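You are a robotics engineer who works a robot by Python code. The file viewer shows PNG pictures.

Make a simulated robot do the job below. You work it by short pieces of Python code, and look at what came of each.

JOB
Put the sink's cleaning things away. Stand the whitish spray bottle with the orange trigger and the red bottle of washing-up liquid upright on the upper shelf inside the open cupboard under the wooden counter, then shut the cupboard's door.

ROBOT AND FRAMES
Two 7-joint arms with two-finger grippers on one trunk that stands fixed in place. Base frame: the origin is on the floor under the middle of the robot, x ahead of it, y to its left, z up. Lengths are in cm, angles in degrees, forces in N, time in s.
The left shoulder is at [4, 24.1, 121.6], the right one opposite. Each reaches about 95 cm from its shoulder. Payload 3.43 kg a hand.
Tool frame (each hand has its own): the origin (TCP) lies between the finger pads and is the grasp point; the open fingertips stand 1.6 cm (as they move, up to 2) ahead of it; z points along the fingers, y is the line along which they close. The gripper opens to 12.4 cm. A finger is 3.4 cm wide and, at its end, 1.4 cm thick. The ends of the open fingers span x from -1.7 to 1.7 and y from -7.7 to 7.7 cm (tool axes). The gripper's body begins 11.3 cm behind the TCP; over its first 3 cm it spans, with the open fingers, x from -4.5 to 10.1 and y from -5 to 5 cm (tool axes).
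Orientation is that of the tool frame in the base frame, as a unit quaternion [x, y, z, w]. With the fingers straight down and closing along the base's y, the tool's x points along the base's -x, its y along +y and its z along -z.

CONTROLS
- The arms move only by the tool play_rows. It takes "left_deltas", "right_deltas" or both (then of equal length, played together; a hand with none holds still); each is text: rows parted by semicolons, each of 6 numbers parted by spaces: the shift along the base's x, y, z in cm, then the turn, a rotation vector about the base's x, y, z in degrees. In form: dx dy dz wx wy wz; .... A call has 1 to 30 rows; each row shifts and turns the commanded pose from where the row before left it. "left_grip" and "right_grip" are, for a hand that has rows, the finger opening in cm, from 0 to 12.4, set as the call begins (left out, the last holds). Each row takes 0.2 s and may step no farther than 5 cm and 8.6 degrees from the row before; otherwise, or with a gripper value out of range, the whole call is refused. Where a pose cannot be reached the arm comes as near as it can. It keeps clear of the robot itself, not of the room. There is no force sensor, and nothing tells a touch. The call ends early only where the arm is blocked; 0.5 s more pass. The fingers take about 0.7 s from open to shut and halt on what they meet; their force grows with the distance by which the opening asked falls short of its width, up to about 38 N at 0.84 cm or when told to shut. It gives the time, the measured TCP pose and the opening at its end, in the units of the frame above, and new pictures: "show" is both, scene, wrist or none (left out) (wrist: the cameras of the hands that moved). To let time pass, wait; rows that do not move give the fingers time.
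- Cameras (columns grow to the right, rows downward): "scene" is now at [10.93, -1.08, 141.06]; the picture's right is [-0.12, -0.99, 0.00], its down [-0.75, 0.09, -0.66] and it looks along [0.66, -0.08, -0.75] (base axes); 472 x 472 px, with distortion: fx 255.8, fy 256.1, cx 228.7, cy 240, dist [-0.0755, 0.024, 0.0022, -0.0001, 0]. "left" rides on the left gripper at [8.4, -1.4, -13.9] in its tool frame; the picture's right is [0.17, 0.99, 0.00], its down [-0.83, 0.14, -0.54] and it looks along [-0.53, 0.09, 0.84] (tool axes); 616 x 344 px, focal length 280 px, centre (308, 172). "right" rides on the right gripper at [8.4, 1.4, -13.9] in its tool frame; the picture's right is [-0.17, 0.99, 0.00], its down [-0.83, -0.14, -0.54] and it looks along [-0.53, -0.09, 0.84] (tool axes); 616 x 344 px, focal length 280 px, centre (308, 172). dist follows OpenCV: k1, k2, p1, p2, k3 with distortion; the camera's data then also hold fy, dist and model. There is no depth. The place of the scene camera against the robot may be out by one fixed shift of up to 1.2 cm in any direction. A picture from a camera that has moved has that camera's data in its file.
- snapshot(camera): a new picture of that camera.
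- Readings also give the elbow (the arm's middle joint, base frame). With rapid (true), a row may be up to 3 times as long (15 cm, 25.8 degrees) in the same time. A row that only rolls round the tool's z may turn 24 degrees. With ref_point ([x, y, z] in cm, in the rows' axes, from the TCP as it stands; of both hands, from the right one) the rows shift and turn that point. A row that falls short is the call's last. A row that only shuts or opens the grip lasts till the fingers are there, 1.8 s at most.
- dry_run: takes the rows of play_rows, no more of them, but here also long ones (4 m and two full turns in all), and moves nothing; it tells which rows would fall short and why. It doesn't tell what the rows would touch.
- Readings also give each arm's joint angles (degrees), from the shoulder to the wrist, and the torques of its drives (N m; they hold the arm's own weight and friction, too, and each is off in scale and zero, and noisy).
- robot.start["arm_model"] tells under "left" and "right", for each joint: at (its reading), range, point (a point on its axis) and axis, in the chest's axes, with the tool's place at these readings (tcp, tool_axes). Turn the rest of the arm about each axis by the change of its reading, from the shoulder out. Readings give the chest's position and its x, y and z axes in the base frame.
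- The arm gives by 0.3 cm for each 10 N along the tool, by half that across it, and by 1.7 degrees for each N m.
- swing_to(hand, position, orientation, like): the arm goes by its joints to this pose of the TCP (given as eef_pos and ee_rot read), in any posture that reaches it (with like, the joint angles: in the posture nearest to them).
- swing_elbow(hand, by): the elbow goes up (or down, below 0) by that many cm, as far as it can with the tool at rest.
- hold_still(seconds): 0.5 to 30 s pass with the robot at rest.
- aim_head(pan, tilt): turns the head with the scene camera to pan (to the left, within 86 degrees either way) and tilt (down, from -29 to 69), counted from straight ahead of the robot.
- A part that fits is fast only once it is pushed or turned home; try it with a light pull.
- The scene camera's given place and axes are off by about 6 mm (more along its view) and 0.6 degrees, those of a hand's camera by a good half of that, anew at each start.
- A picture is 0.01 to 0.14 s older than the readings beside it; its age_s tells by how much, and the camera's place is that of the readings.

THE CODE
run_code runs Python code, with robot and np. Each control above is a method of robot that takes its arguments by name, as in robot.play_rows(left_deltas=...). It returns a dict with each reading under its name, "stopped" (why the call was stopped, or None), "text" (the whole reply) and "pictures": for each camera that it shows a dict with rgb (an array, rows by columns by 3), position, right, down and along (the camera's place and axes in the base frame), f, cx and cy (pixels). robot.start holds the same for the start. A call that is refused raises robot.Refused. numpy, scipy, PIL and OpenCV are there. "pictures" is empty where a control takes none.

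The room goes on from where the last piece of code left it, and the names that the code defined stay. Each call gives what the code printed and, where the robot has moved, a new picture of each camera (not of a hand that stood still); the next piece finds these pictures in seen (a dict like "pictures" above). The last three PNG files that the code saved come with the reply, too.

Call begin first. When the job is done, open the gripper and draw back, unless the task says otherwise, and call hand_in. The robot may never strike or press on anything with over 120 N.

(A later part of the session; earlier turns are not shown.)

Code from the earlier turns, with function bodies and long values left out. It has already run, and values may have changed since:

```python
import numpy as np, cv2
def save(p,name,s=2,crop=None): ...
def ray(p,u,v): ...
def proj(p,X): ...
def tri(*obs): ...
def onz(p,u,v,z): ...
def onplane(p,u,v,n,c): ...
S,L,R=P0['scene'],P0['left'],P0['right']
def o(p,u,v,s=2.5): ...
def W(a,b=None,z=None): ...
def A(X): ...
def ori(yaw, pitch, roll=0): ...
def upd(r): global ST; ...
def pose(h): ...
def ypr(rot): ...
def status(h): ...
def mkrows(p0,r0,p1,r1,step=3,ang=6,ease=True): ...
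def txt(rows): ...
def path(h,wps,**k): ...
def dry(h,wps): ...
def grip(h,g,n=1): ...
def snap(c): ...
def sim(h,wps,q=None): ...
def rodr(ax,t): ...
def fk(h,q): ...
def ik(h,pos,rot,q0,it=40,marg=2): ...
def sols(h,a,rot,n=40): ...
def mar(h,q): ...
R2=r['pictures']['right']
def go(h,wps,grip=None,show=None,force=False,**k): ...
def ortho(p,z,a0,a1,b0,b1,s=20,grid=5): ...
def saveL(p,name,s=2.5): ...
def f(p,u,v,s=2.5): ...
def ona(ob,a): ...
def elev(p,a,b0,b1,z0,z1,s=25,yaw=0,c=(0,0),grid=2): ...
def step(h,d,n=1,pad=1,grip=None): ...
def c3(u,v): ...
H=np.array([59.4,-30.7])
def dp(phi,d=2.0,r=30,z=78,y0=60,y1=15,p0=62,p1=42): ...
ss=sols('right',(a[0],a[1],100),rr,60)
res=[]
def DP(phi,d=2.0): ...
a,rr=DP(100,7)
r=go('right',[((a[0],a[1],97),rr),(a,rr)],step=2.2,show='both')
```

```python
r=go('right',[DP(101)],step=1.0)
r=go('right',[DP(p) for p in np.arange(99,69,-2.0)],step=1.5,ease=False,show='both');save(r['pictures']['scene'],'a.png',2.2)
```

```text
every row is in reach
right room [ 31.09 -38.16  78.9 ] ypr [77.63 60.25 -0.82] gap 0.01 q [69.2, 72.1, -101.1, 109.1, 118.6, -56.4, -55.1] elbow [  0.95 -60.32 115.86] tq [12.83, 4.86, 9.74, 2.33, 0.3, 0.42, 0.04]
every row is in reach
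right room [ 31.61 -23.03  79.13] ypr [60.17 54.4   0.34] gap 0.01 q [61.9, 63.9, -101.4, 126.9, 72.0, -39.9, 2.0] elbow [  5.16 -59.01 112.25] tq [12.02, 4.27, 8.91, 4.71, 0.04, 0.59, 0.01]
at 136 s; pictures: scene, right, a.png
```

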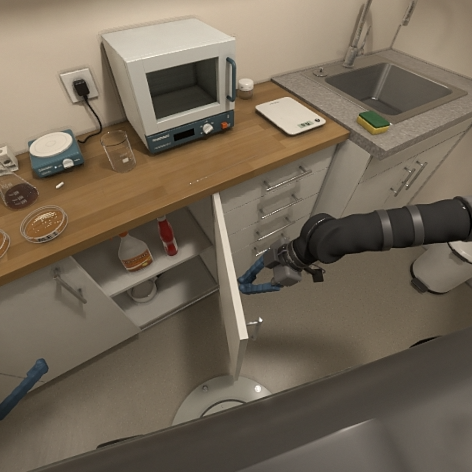

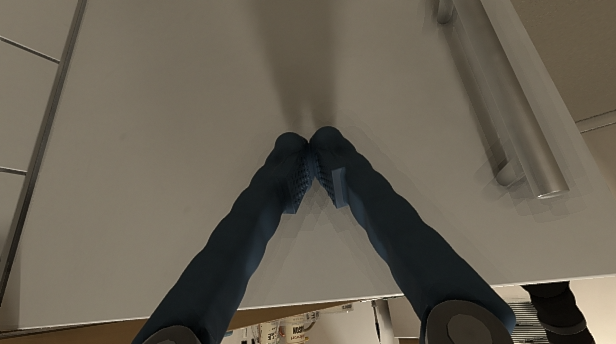

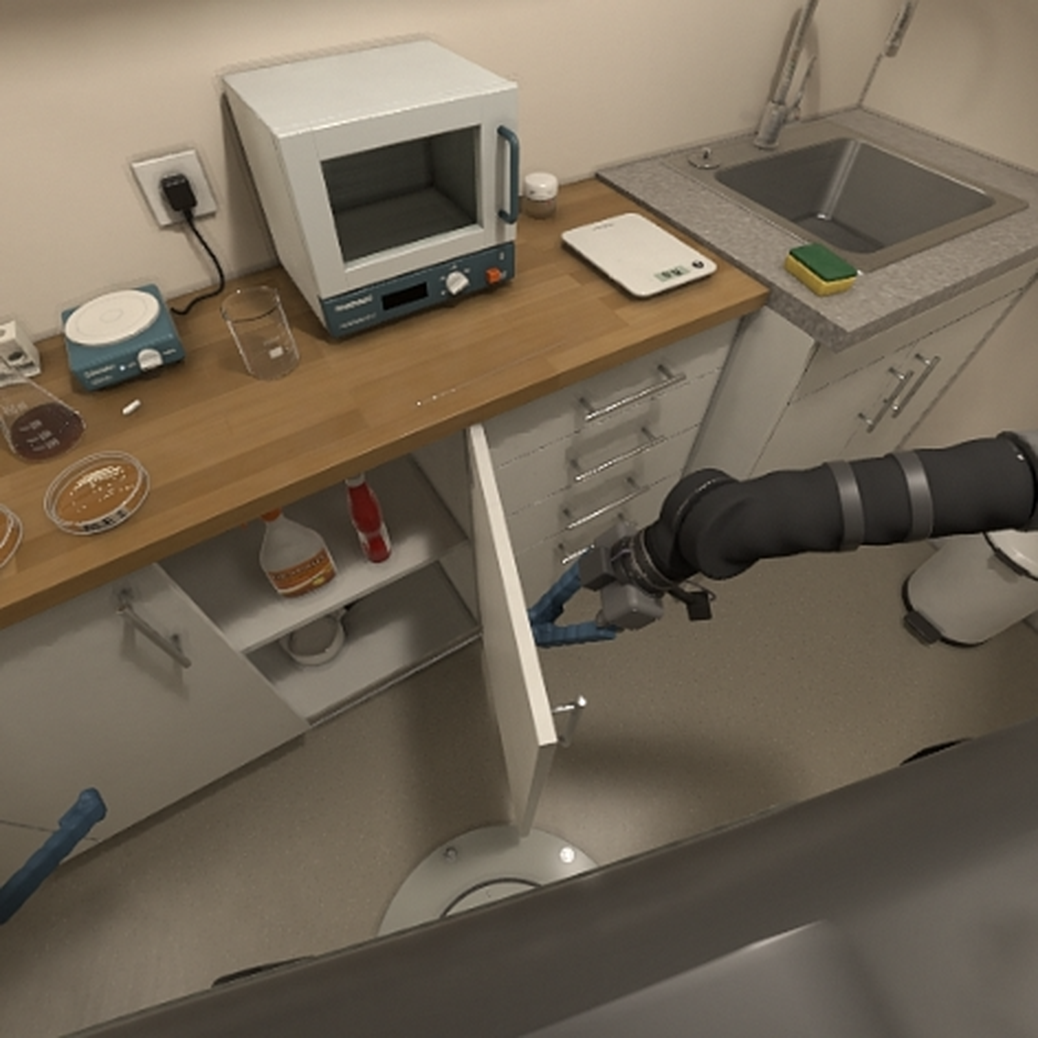

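```python
r=go('right',[DP(p) for p in np.arange(69,40,-2.0)],step=1.5,ease=False)
r=upd(robot.aim_head(pan=8,tilt=52));save(r['pictures']['scene'],'c.png',2)
r=go('right',[DP(p) for p in np.arange(39,11,-1.5)],step=1.5,ease=False,show='both');save(r['pictures']['scene'],'a.png',2.2)
saveL(snap('left'),'b.png',2)
```

```text
every row is in reach
right room [ 38.85 -10.22  78.88] ypr [41.05 48.12 -0.02] gap 0.01 q [45.4, 41.2, -87.0, 124.8, 40.3, -59.6, 52.0] elbow [ 12.29 -50.54 100.81] tq [13.37, 2.3, 8.76, 5.72, -0.27, 0.52, 0.02]
every row is in reach
right room [51.22 -2.83 78.89] ypr [22.36 42.3  -0.26] gap 0.01 q [41.3, 18.3, -79.3, 104.9, 28.8, -71.1, 69.8] elbow [ 18.33 -39.11  95.44] tq [15.64, -2.96, 8.94, 6.27, -0.43, 0.2, 0.05]
at 146 s; pictures: scene, right, c.png, a.png, b.png
```

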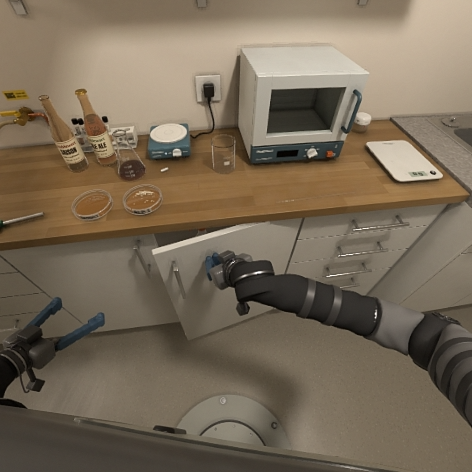

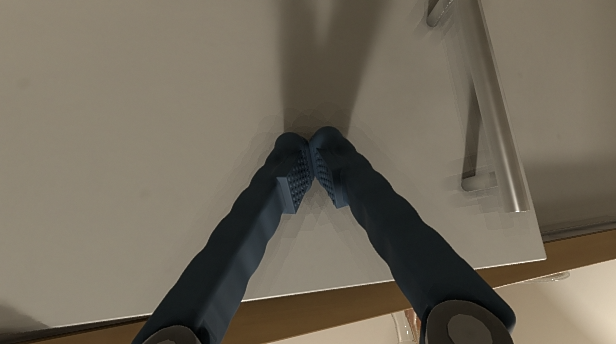

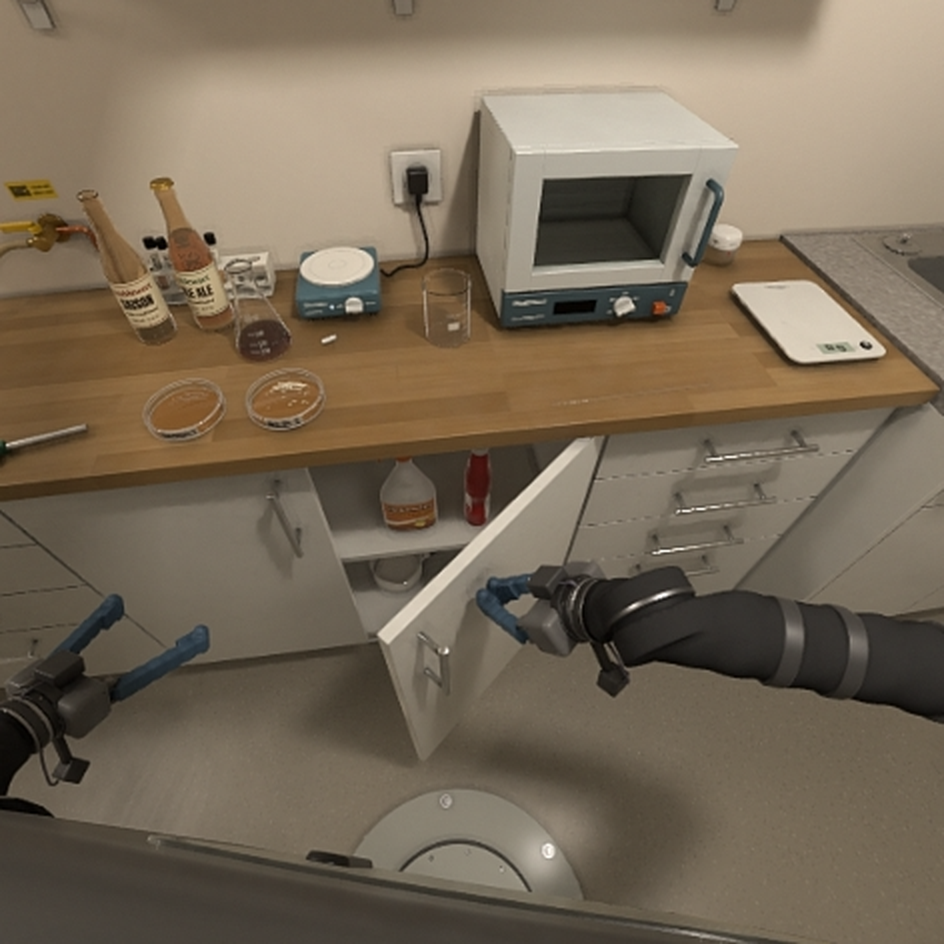

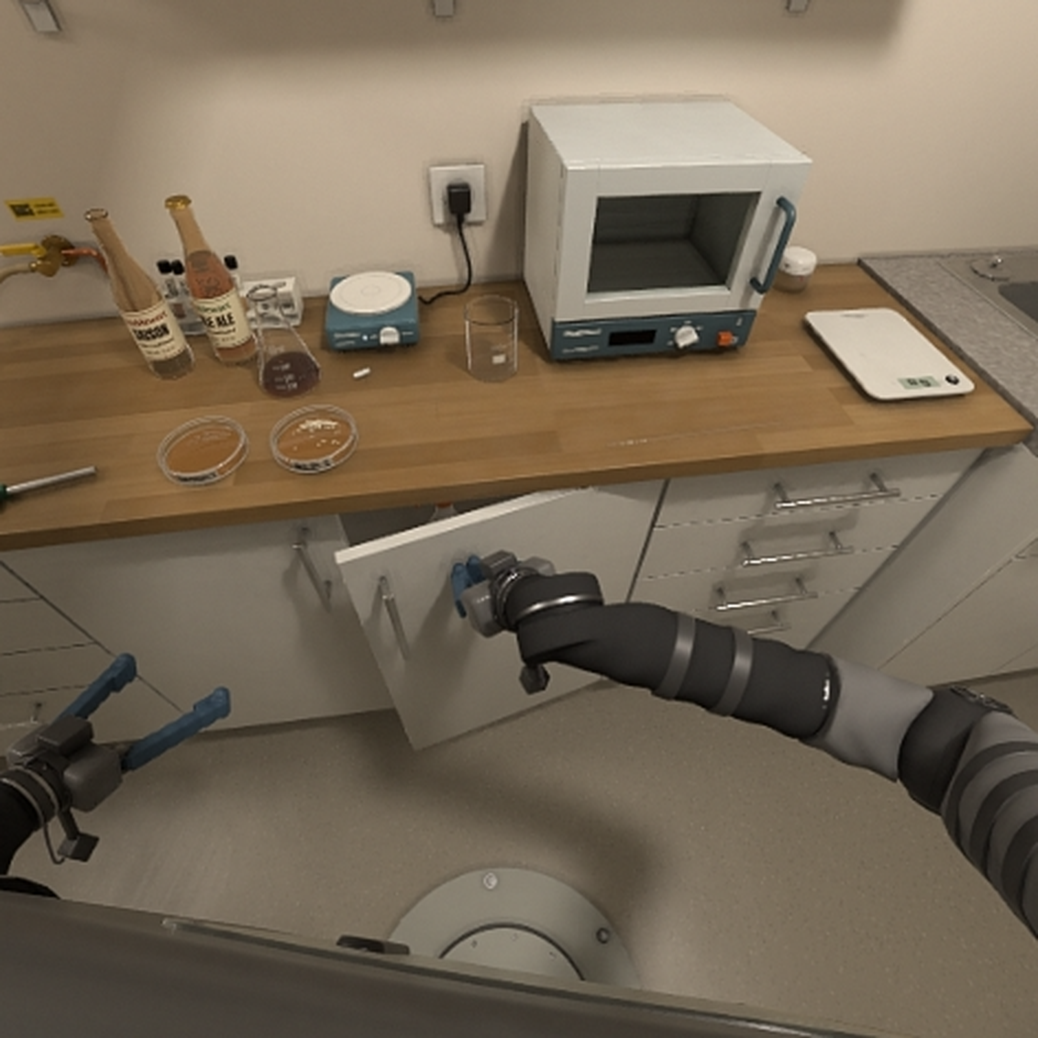

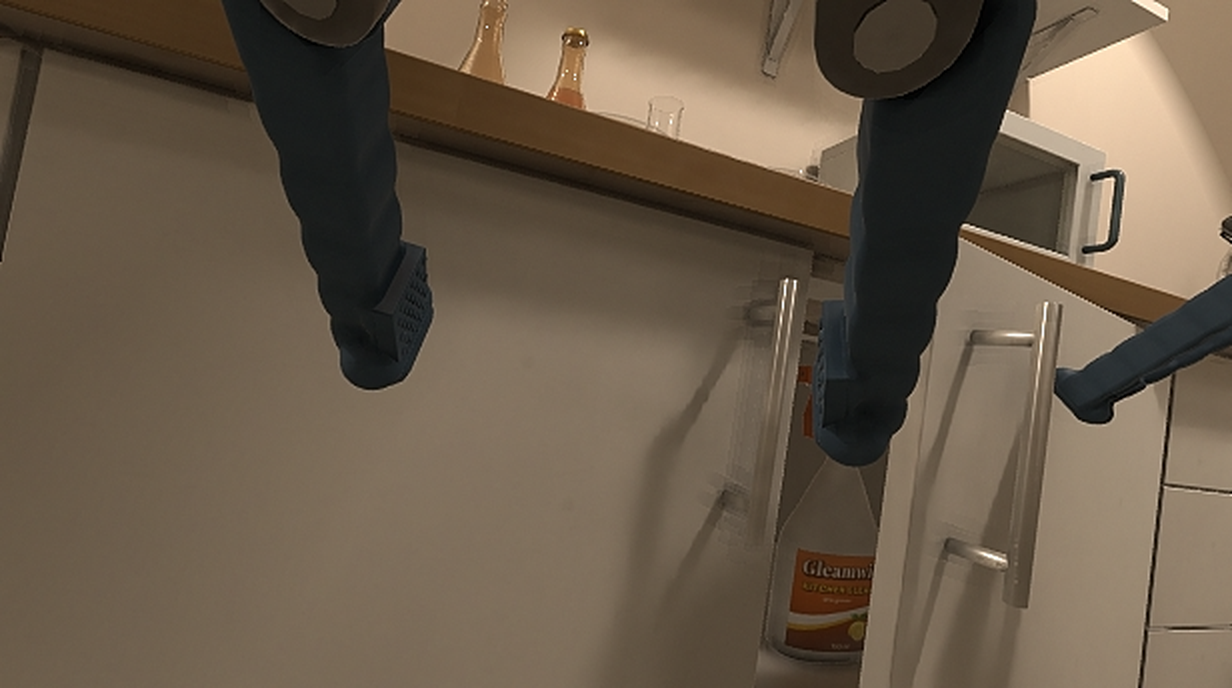

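```python
r=go('right',[((55.6,-1.8,76.5),ori(15,36))],step=0.6,ang=1.5,show='both');save(r['pictures']['scene'],'a.png',5,(90,190,330,380))
saveL(snap('left'),'b.png',2)
```

```text
every row is in reach
right room [55.68 -1.81 76.47] ypr [15.31 36.22  0.31] gap 0.01 q [37.6, 12.0, -77.9, 93.2, 13.3, -64.7, 76.3] elbow [ 18.18 -34.91  92.83] tq [16.44, -4.41, 7.97, 6.71, -0.51, 0.26, -0.02]
at 148 s; pictures: scene, right, a.png, b.png
```

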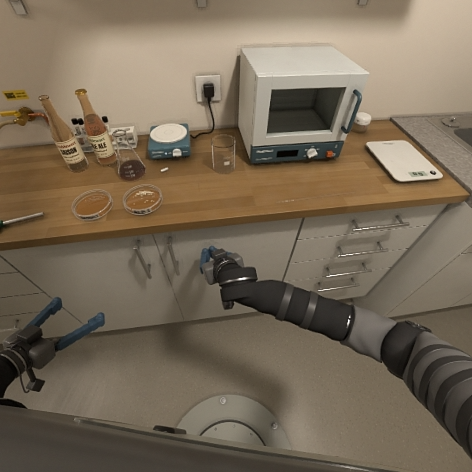

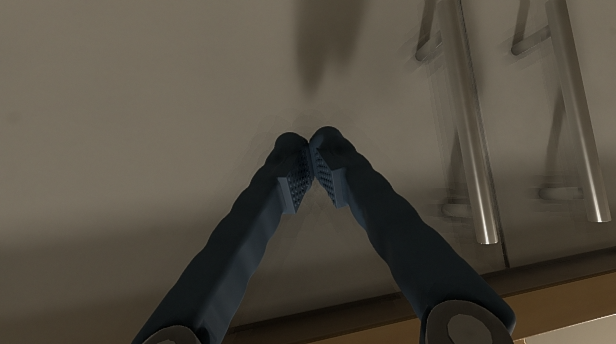

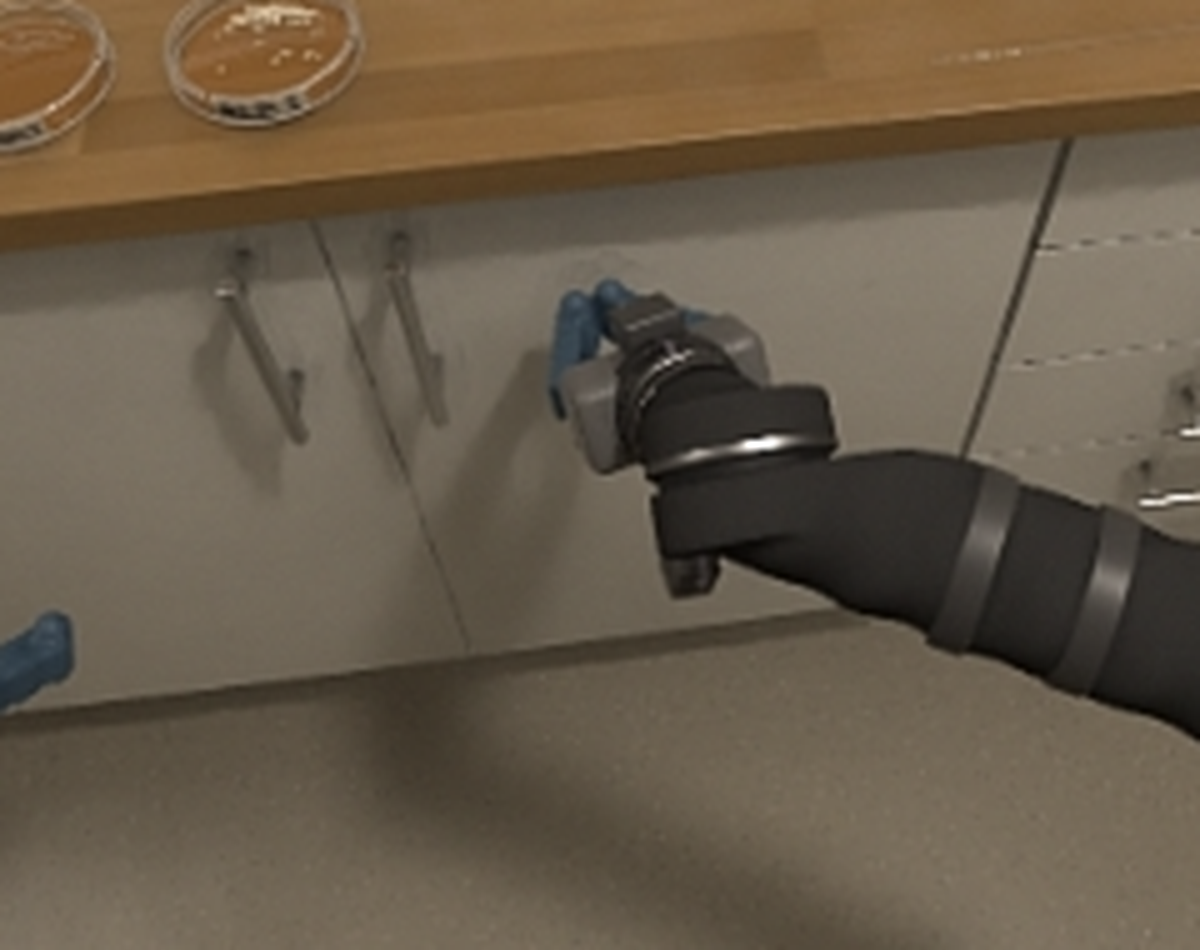

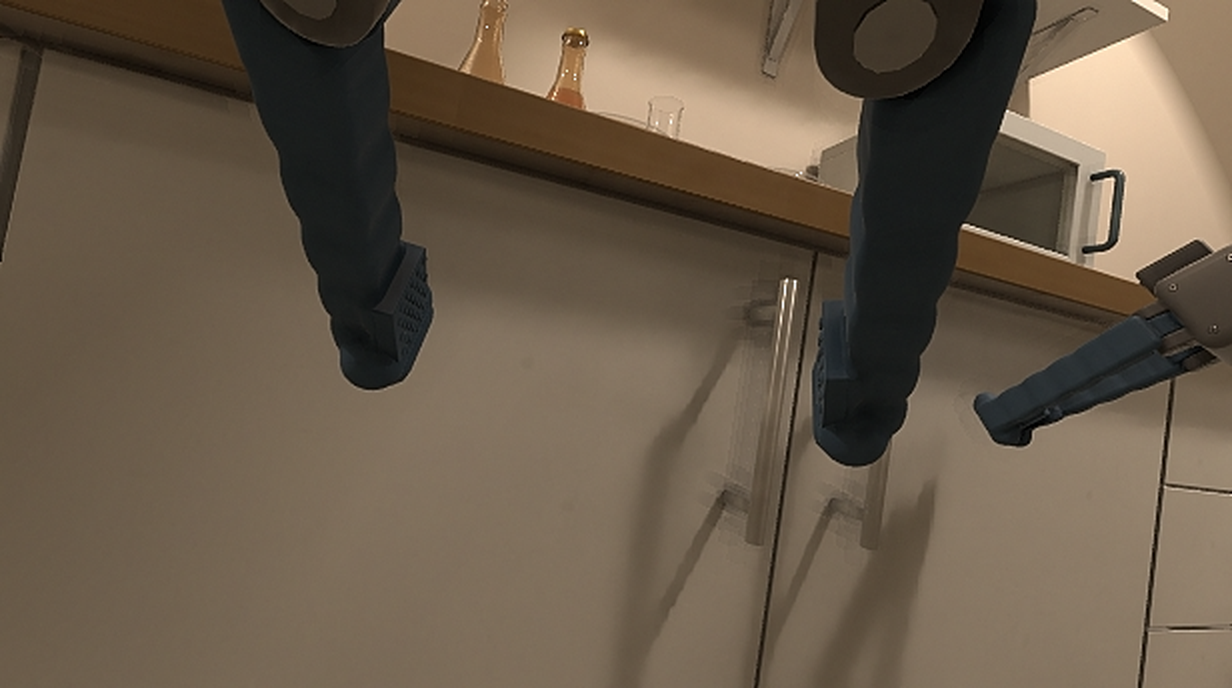

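```python
Rn=seen['right'];Ln=snap('left')
r=go('right',[((44,-8,82),ori(20,40)),((38,-22,92),ori(30,48))],step=2.5)
grip('right',12.4);r=upd(robot.hold_still(seconds=2))
Sf=snap('scene');Lf=snap('left');Rf=snap('right')
save(Sf,'a.png',2.4)
save(np.hstack([elev(p,59.4,2,26,60,89,22) for p in (Rn,Lf,Sf)]),'b.png',1)
save(np.hstack([ortho(Sf,17.2,52,66,-5,35,30,5)]),'c.png',1)
print('L handle bottom',A(tri(f(Ln,755,543,2),o(L,820,195),o(R2,1106,140))[0]))
print('handle tops on z=83.3',A(onz(Rn,598,220,83.3)),A(onz(Rn,487,242,83.3)))
```

```text
every row is in reach
right room [ 38.07 -21.95  92.05] ypr [29.7  47.94 -0.55] gap 0.01 q [50.0, 60.3, -70.7, 141.3, 60.6, -69.5, 56.0] elbow [  5.53 -58.25 109.15] tq [12.76, 5.61, 8.87, 3.84, -0.17, 0.49, -0.06]
right room [ 38.06 -21.97  92.04] ypr [29.7  47.94 -0.55] gap 12.41 q [50.0, 60.4, -70.7, 141.3, 60.6, -69.4, 56.0] elbow [  5.53 -58.25 109.15] tq [12.31, 4.89, 8.95, 3.77, -0.25, 0.39, 0.0]
L handle bottom [56.27 18.83 66.09]
handle tops on z=83.3 [57.59 20.23 83.3 ] [57.46 10.28 83.3 ]
at 155 s; pictures: scene, right, a.png, b.png, c.png
```

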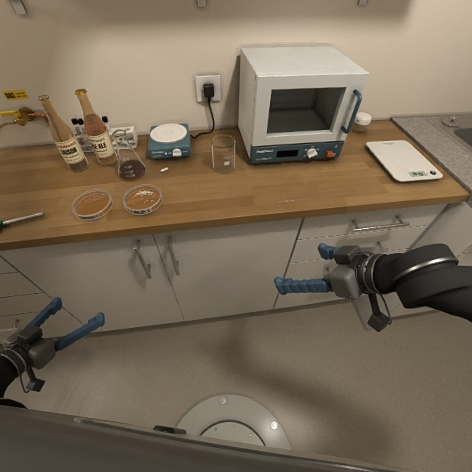

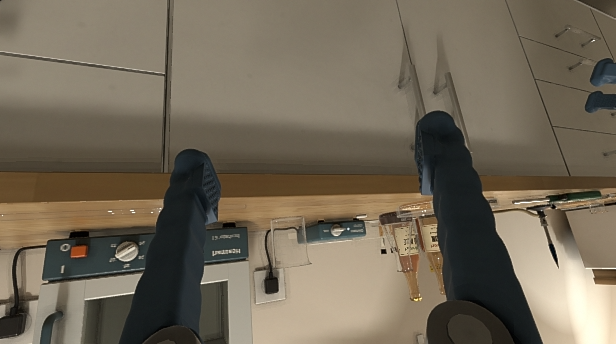

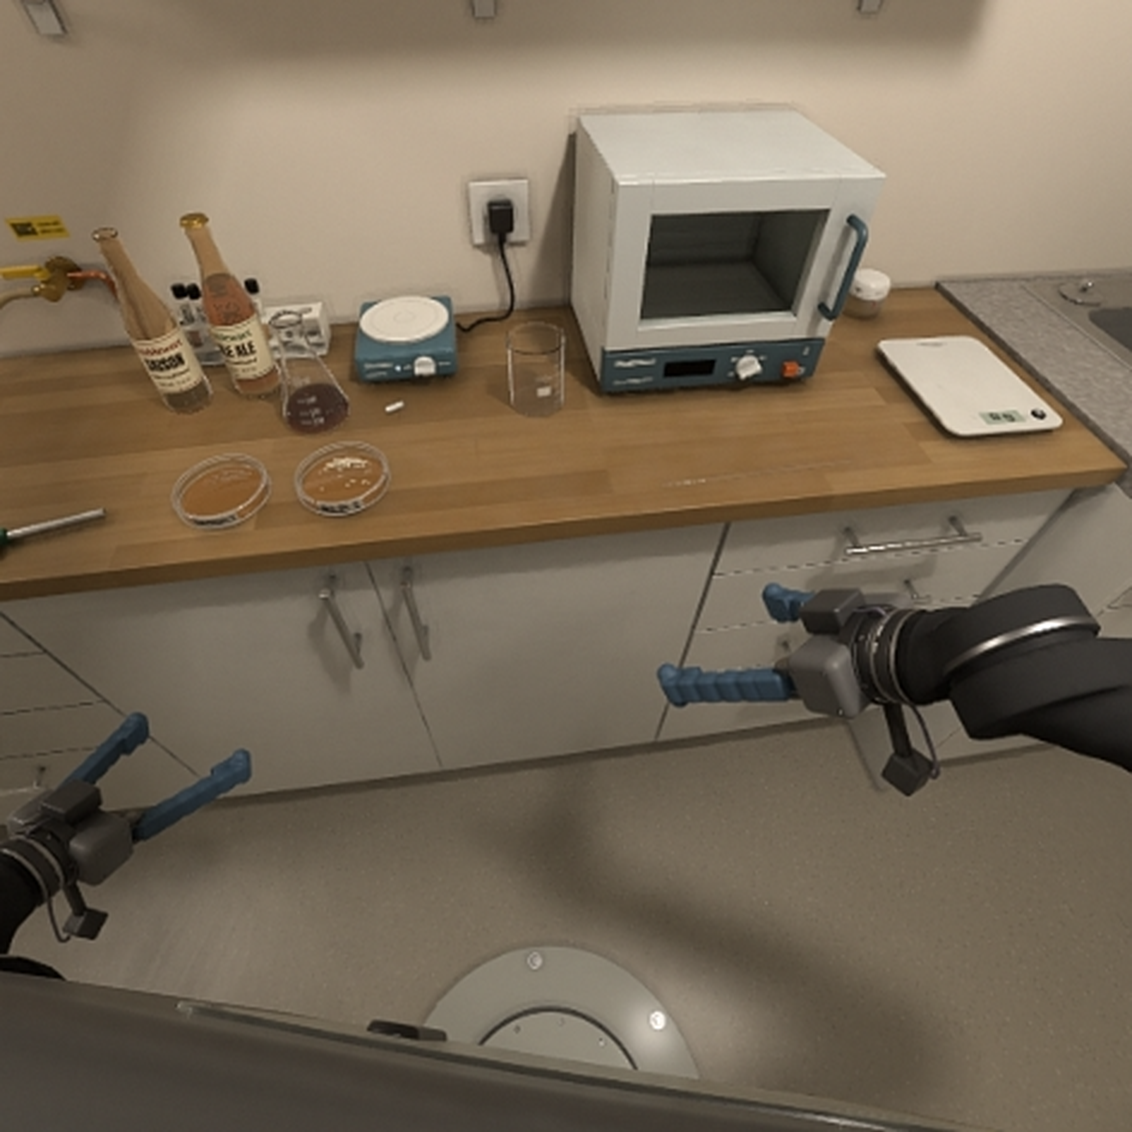

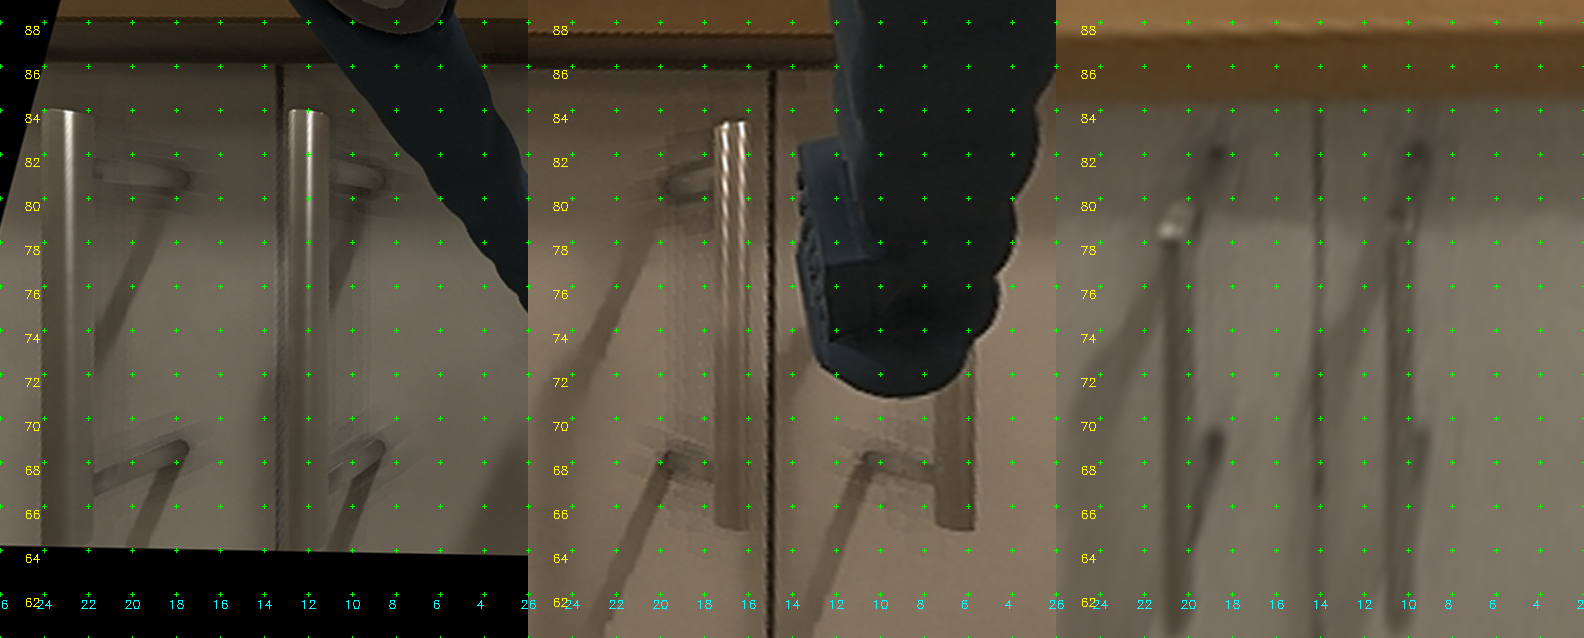

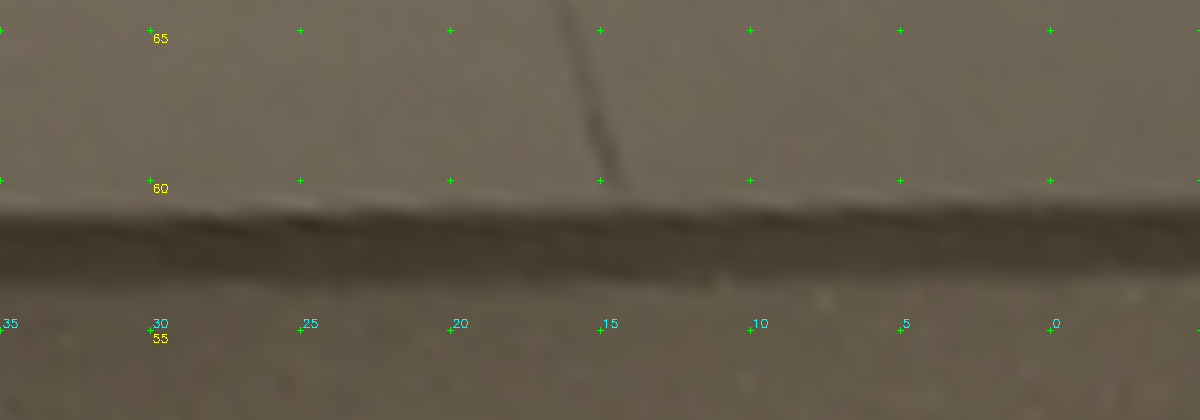

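Request:
hand_in()

```text
Handed in.
```

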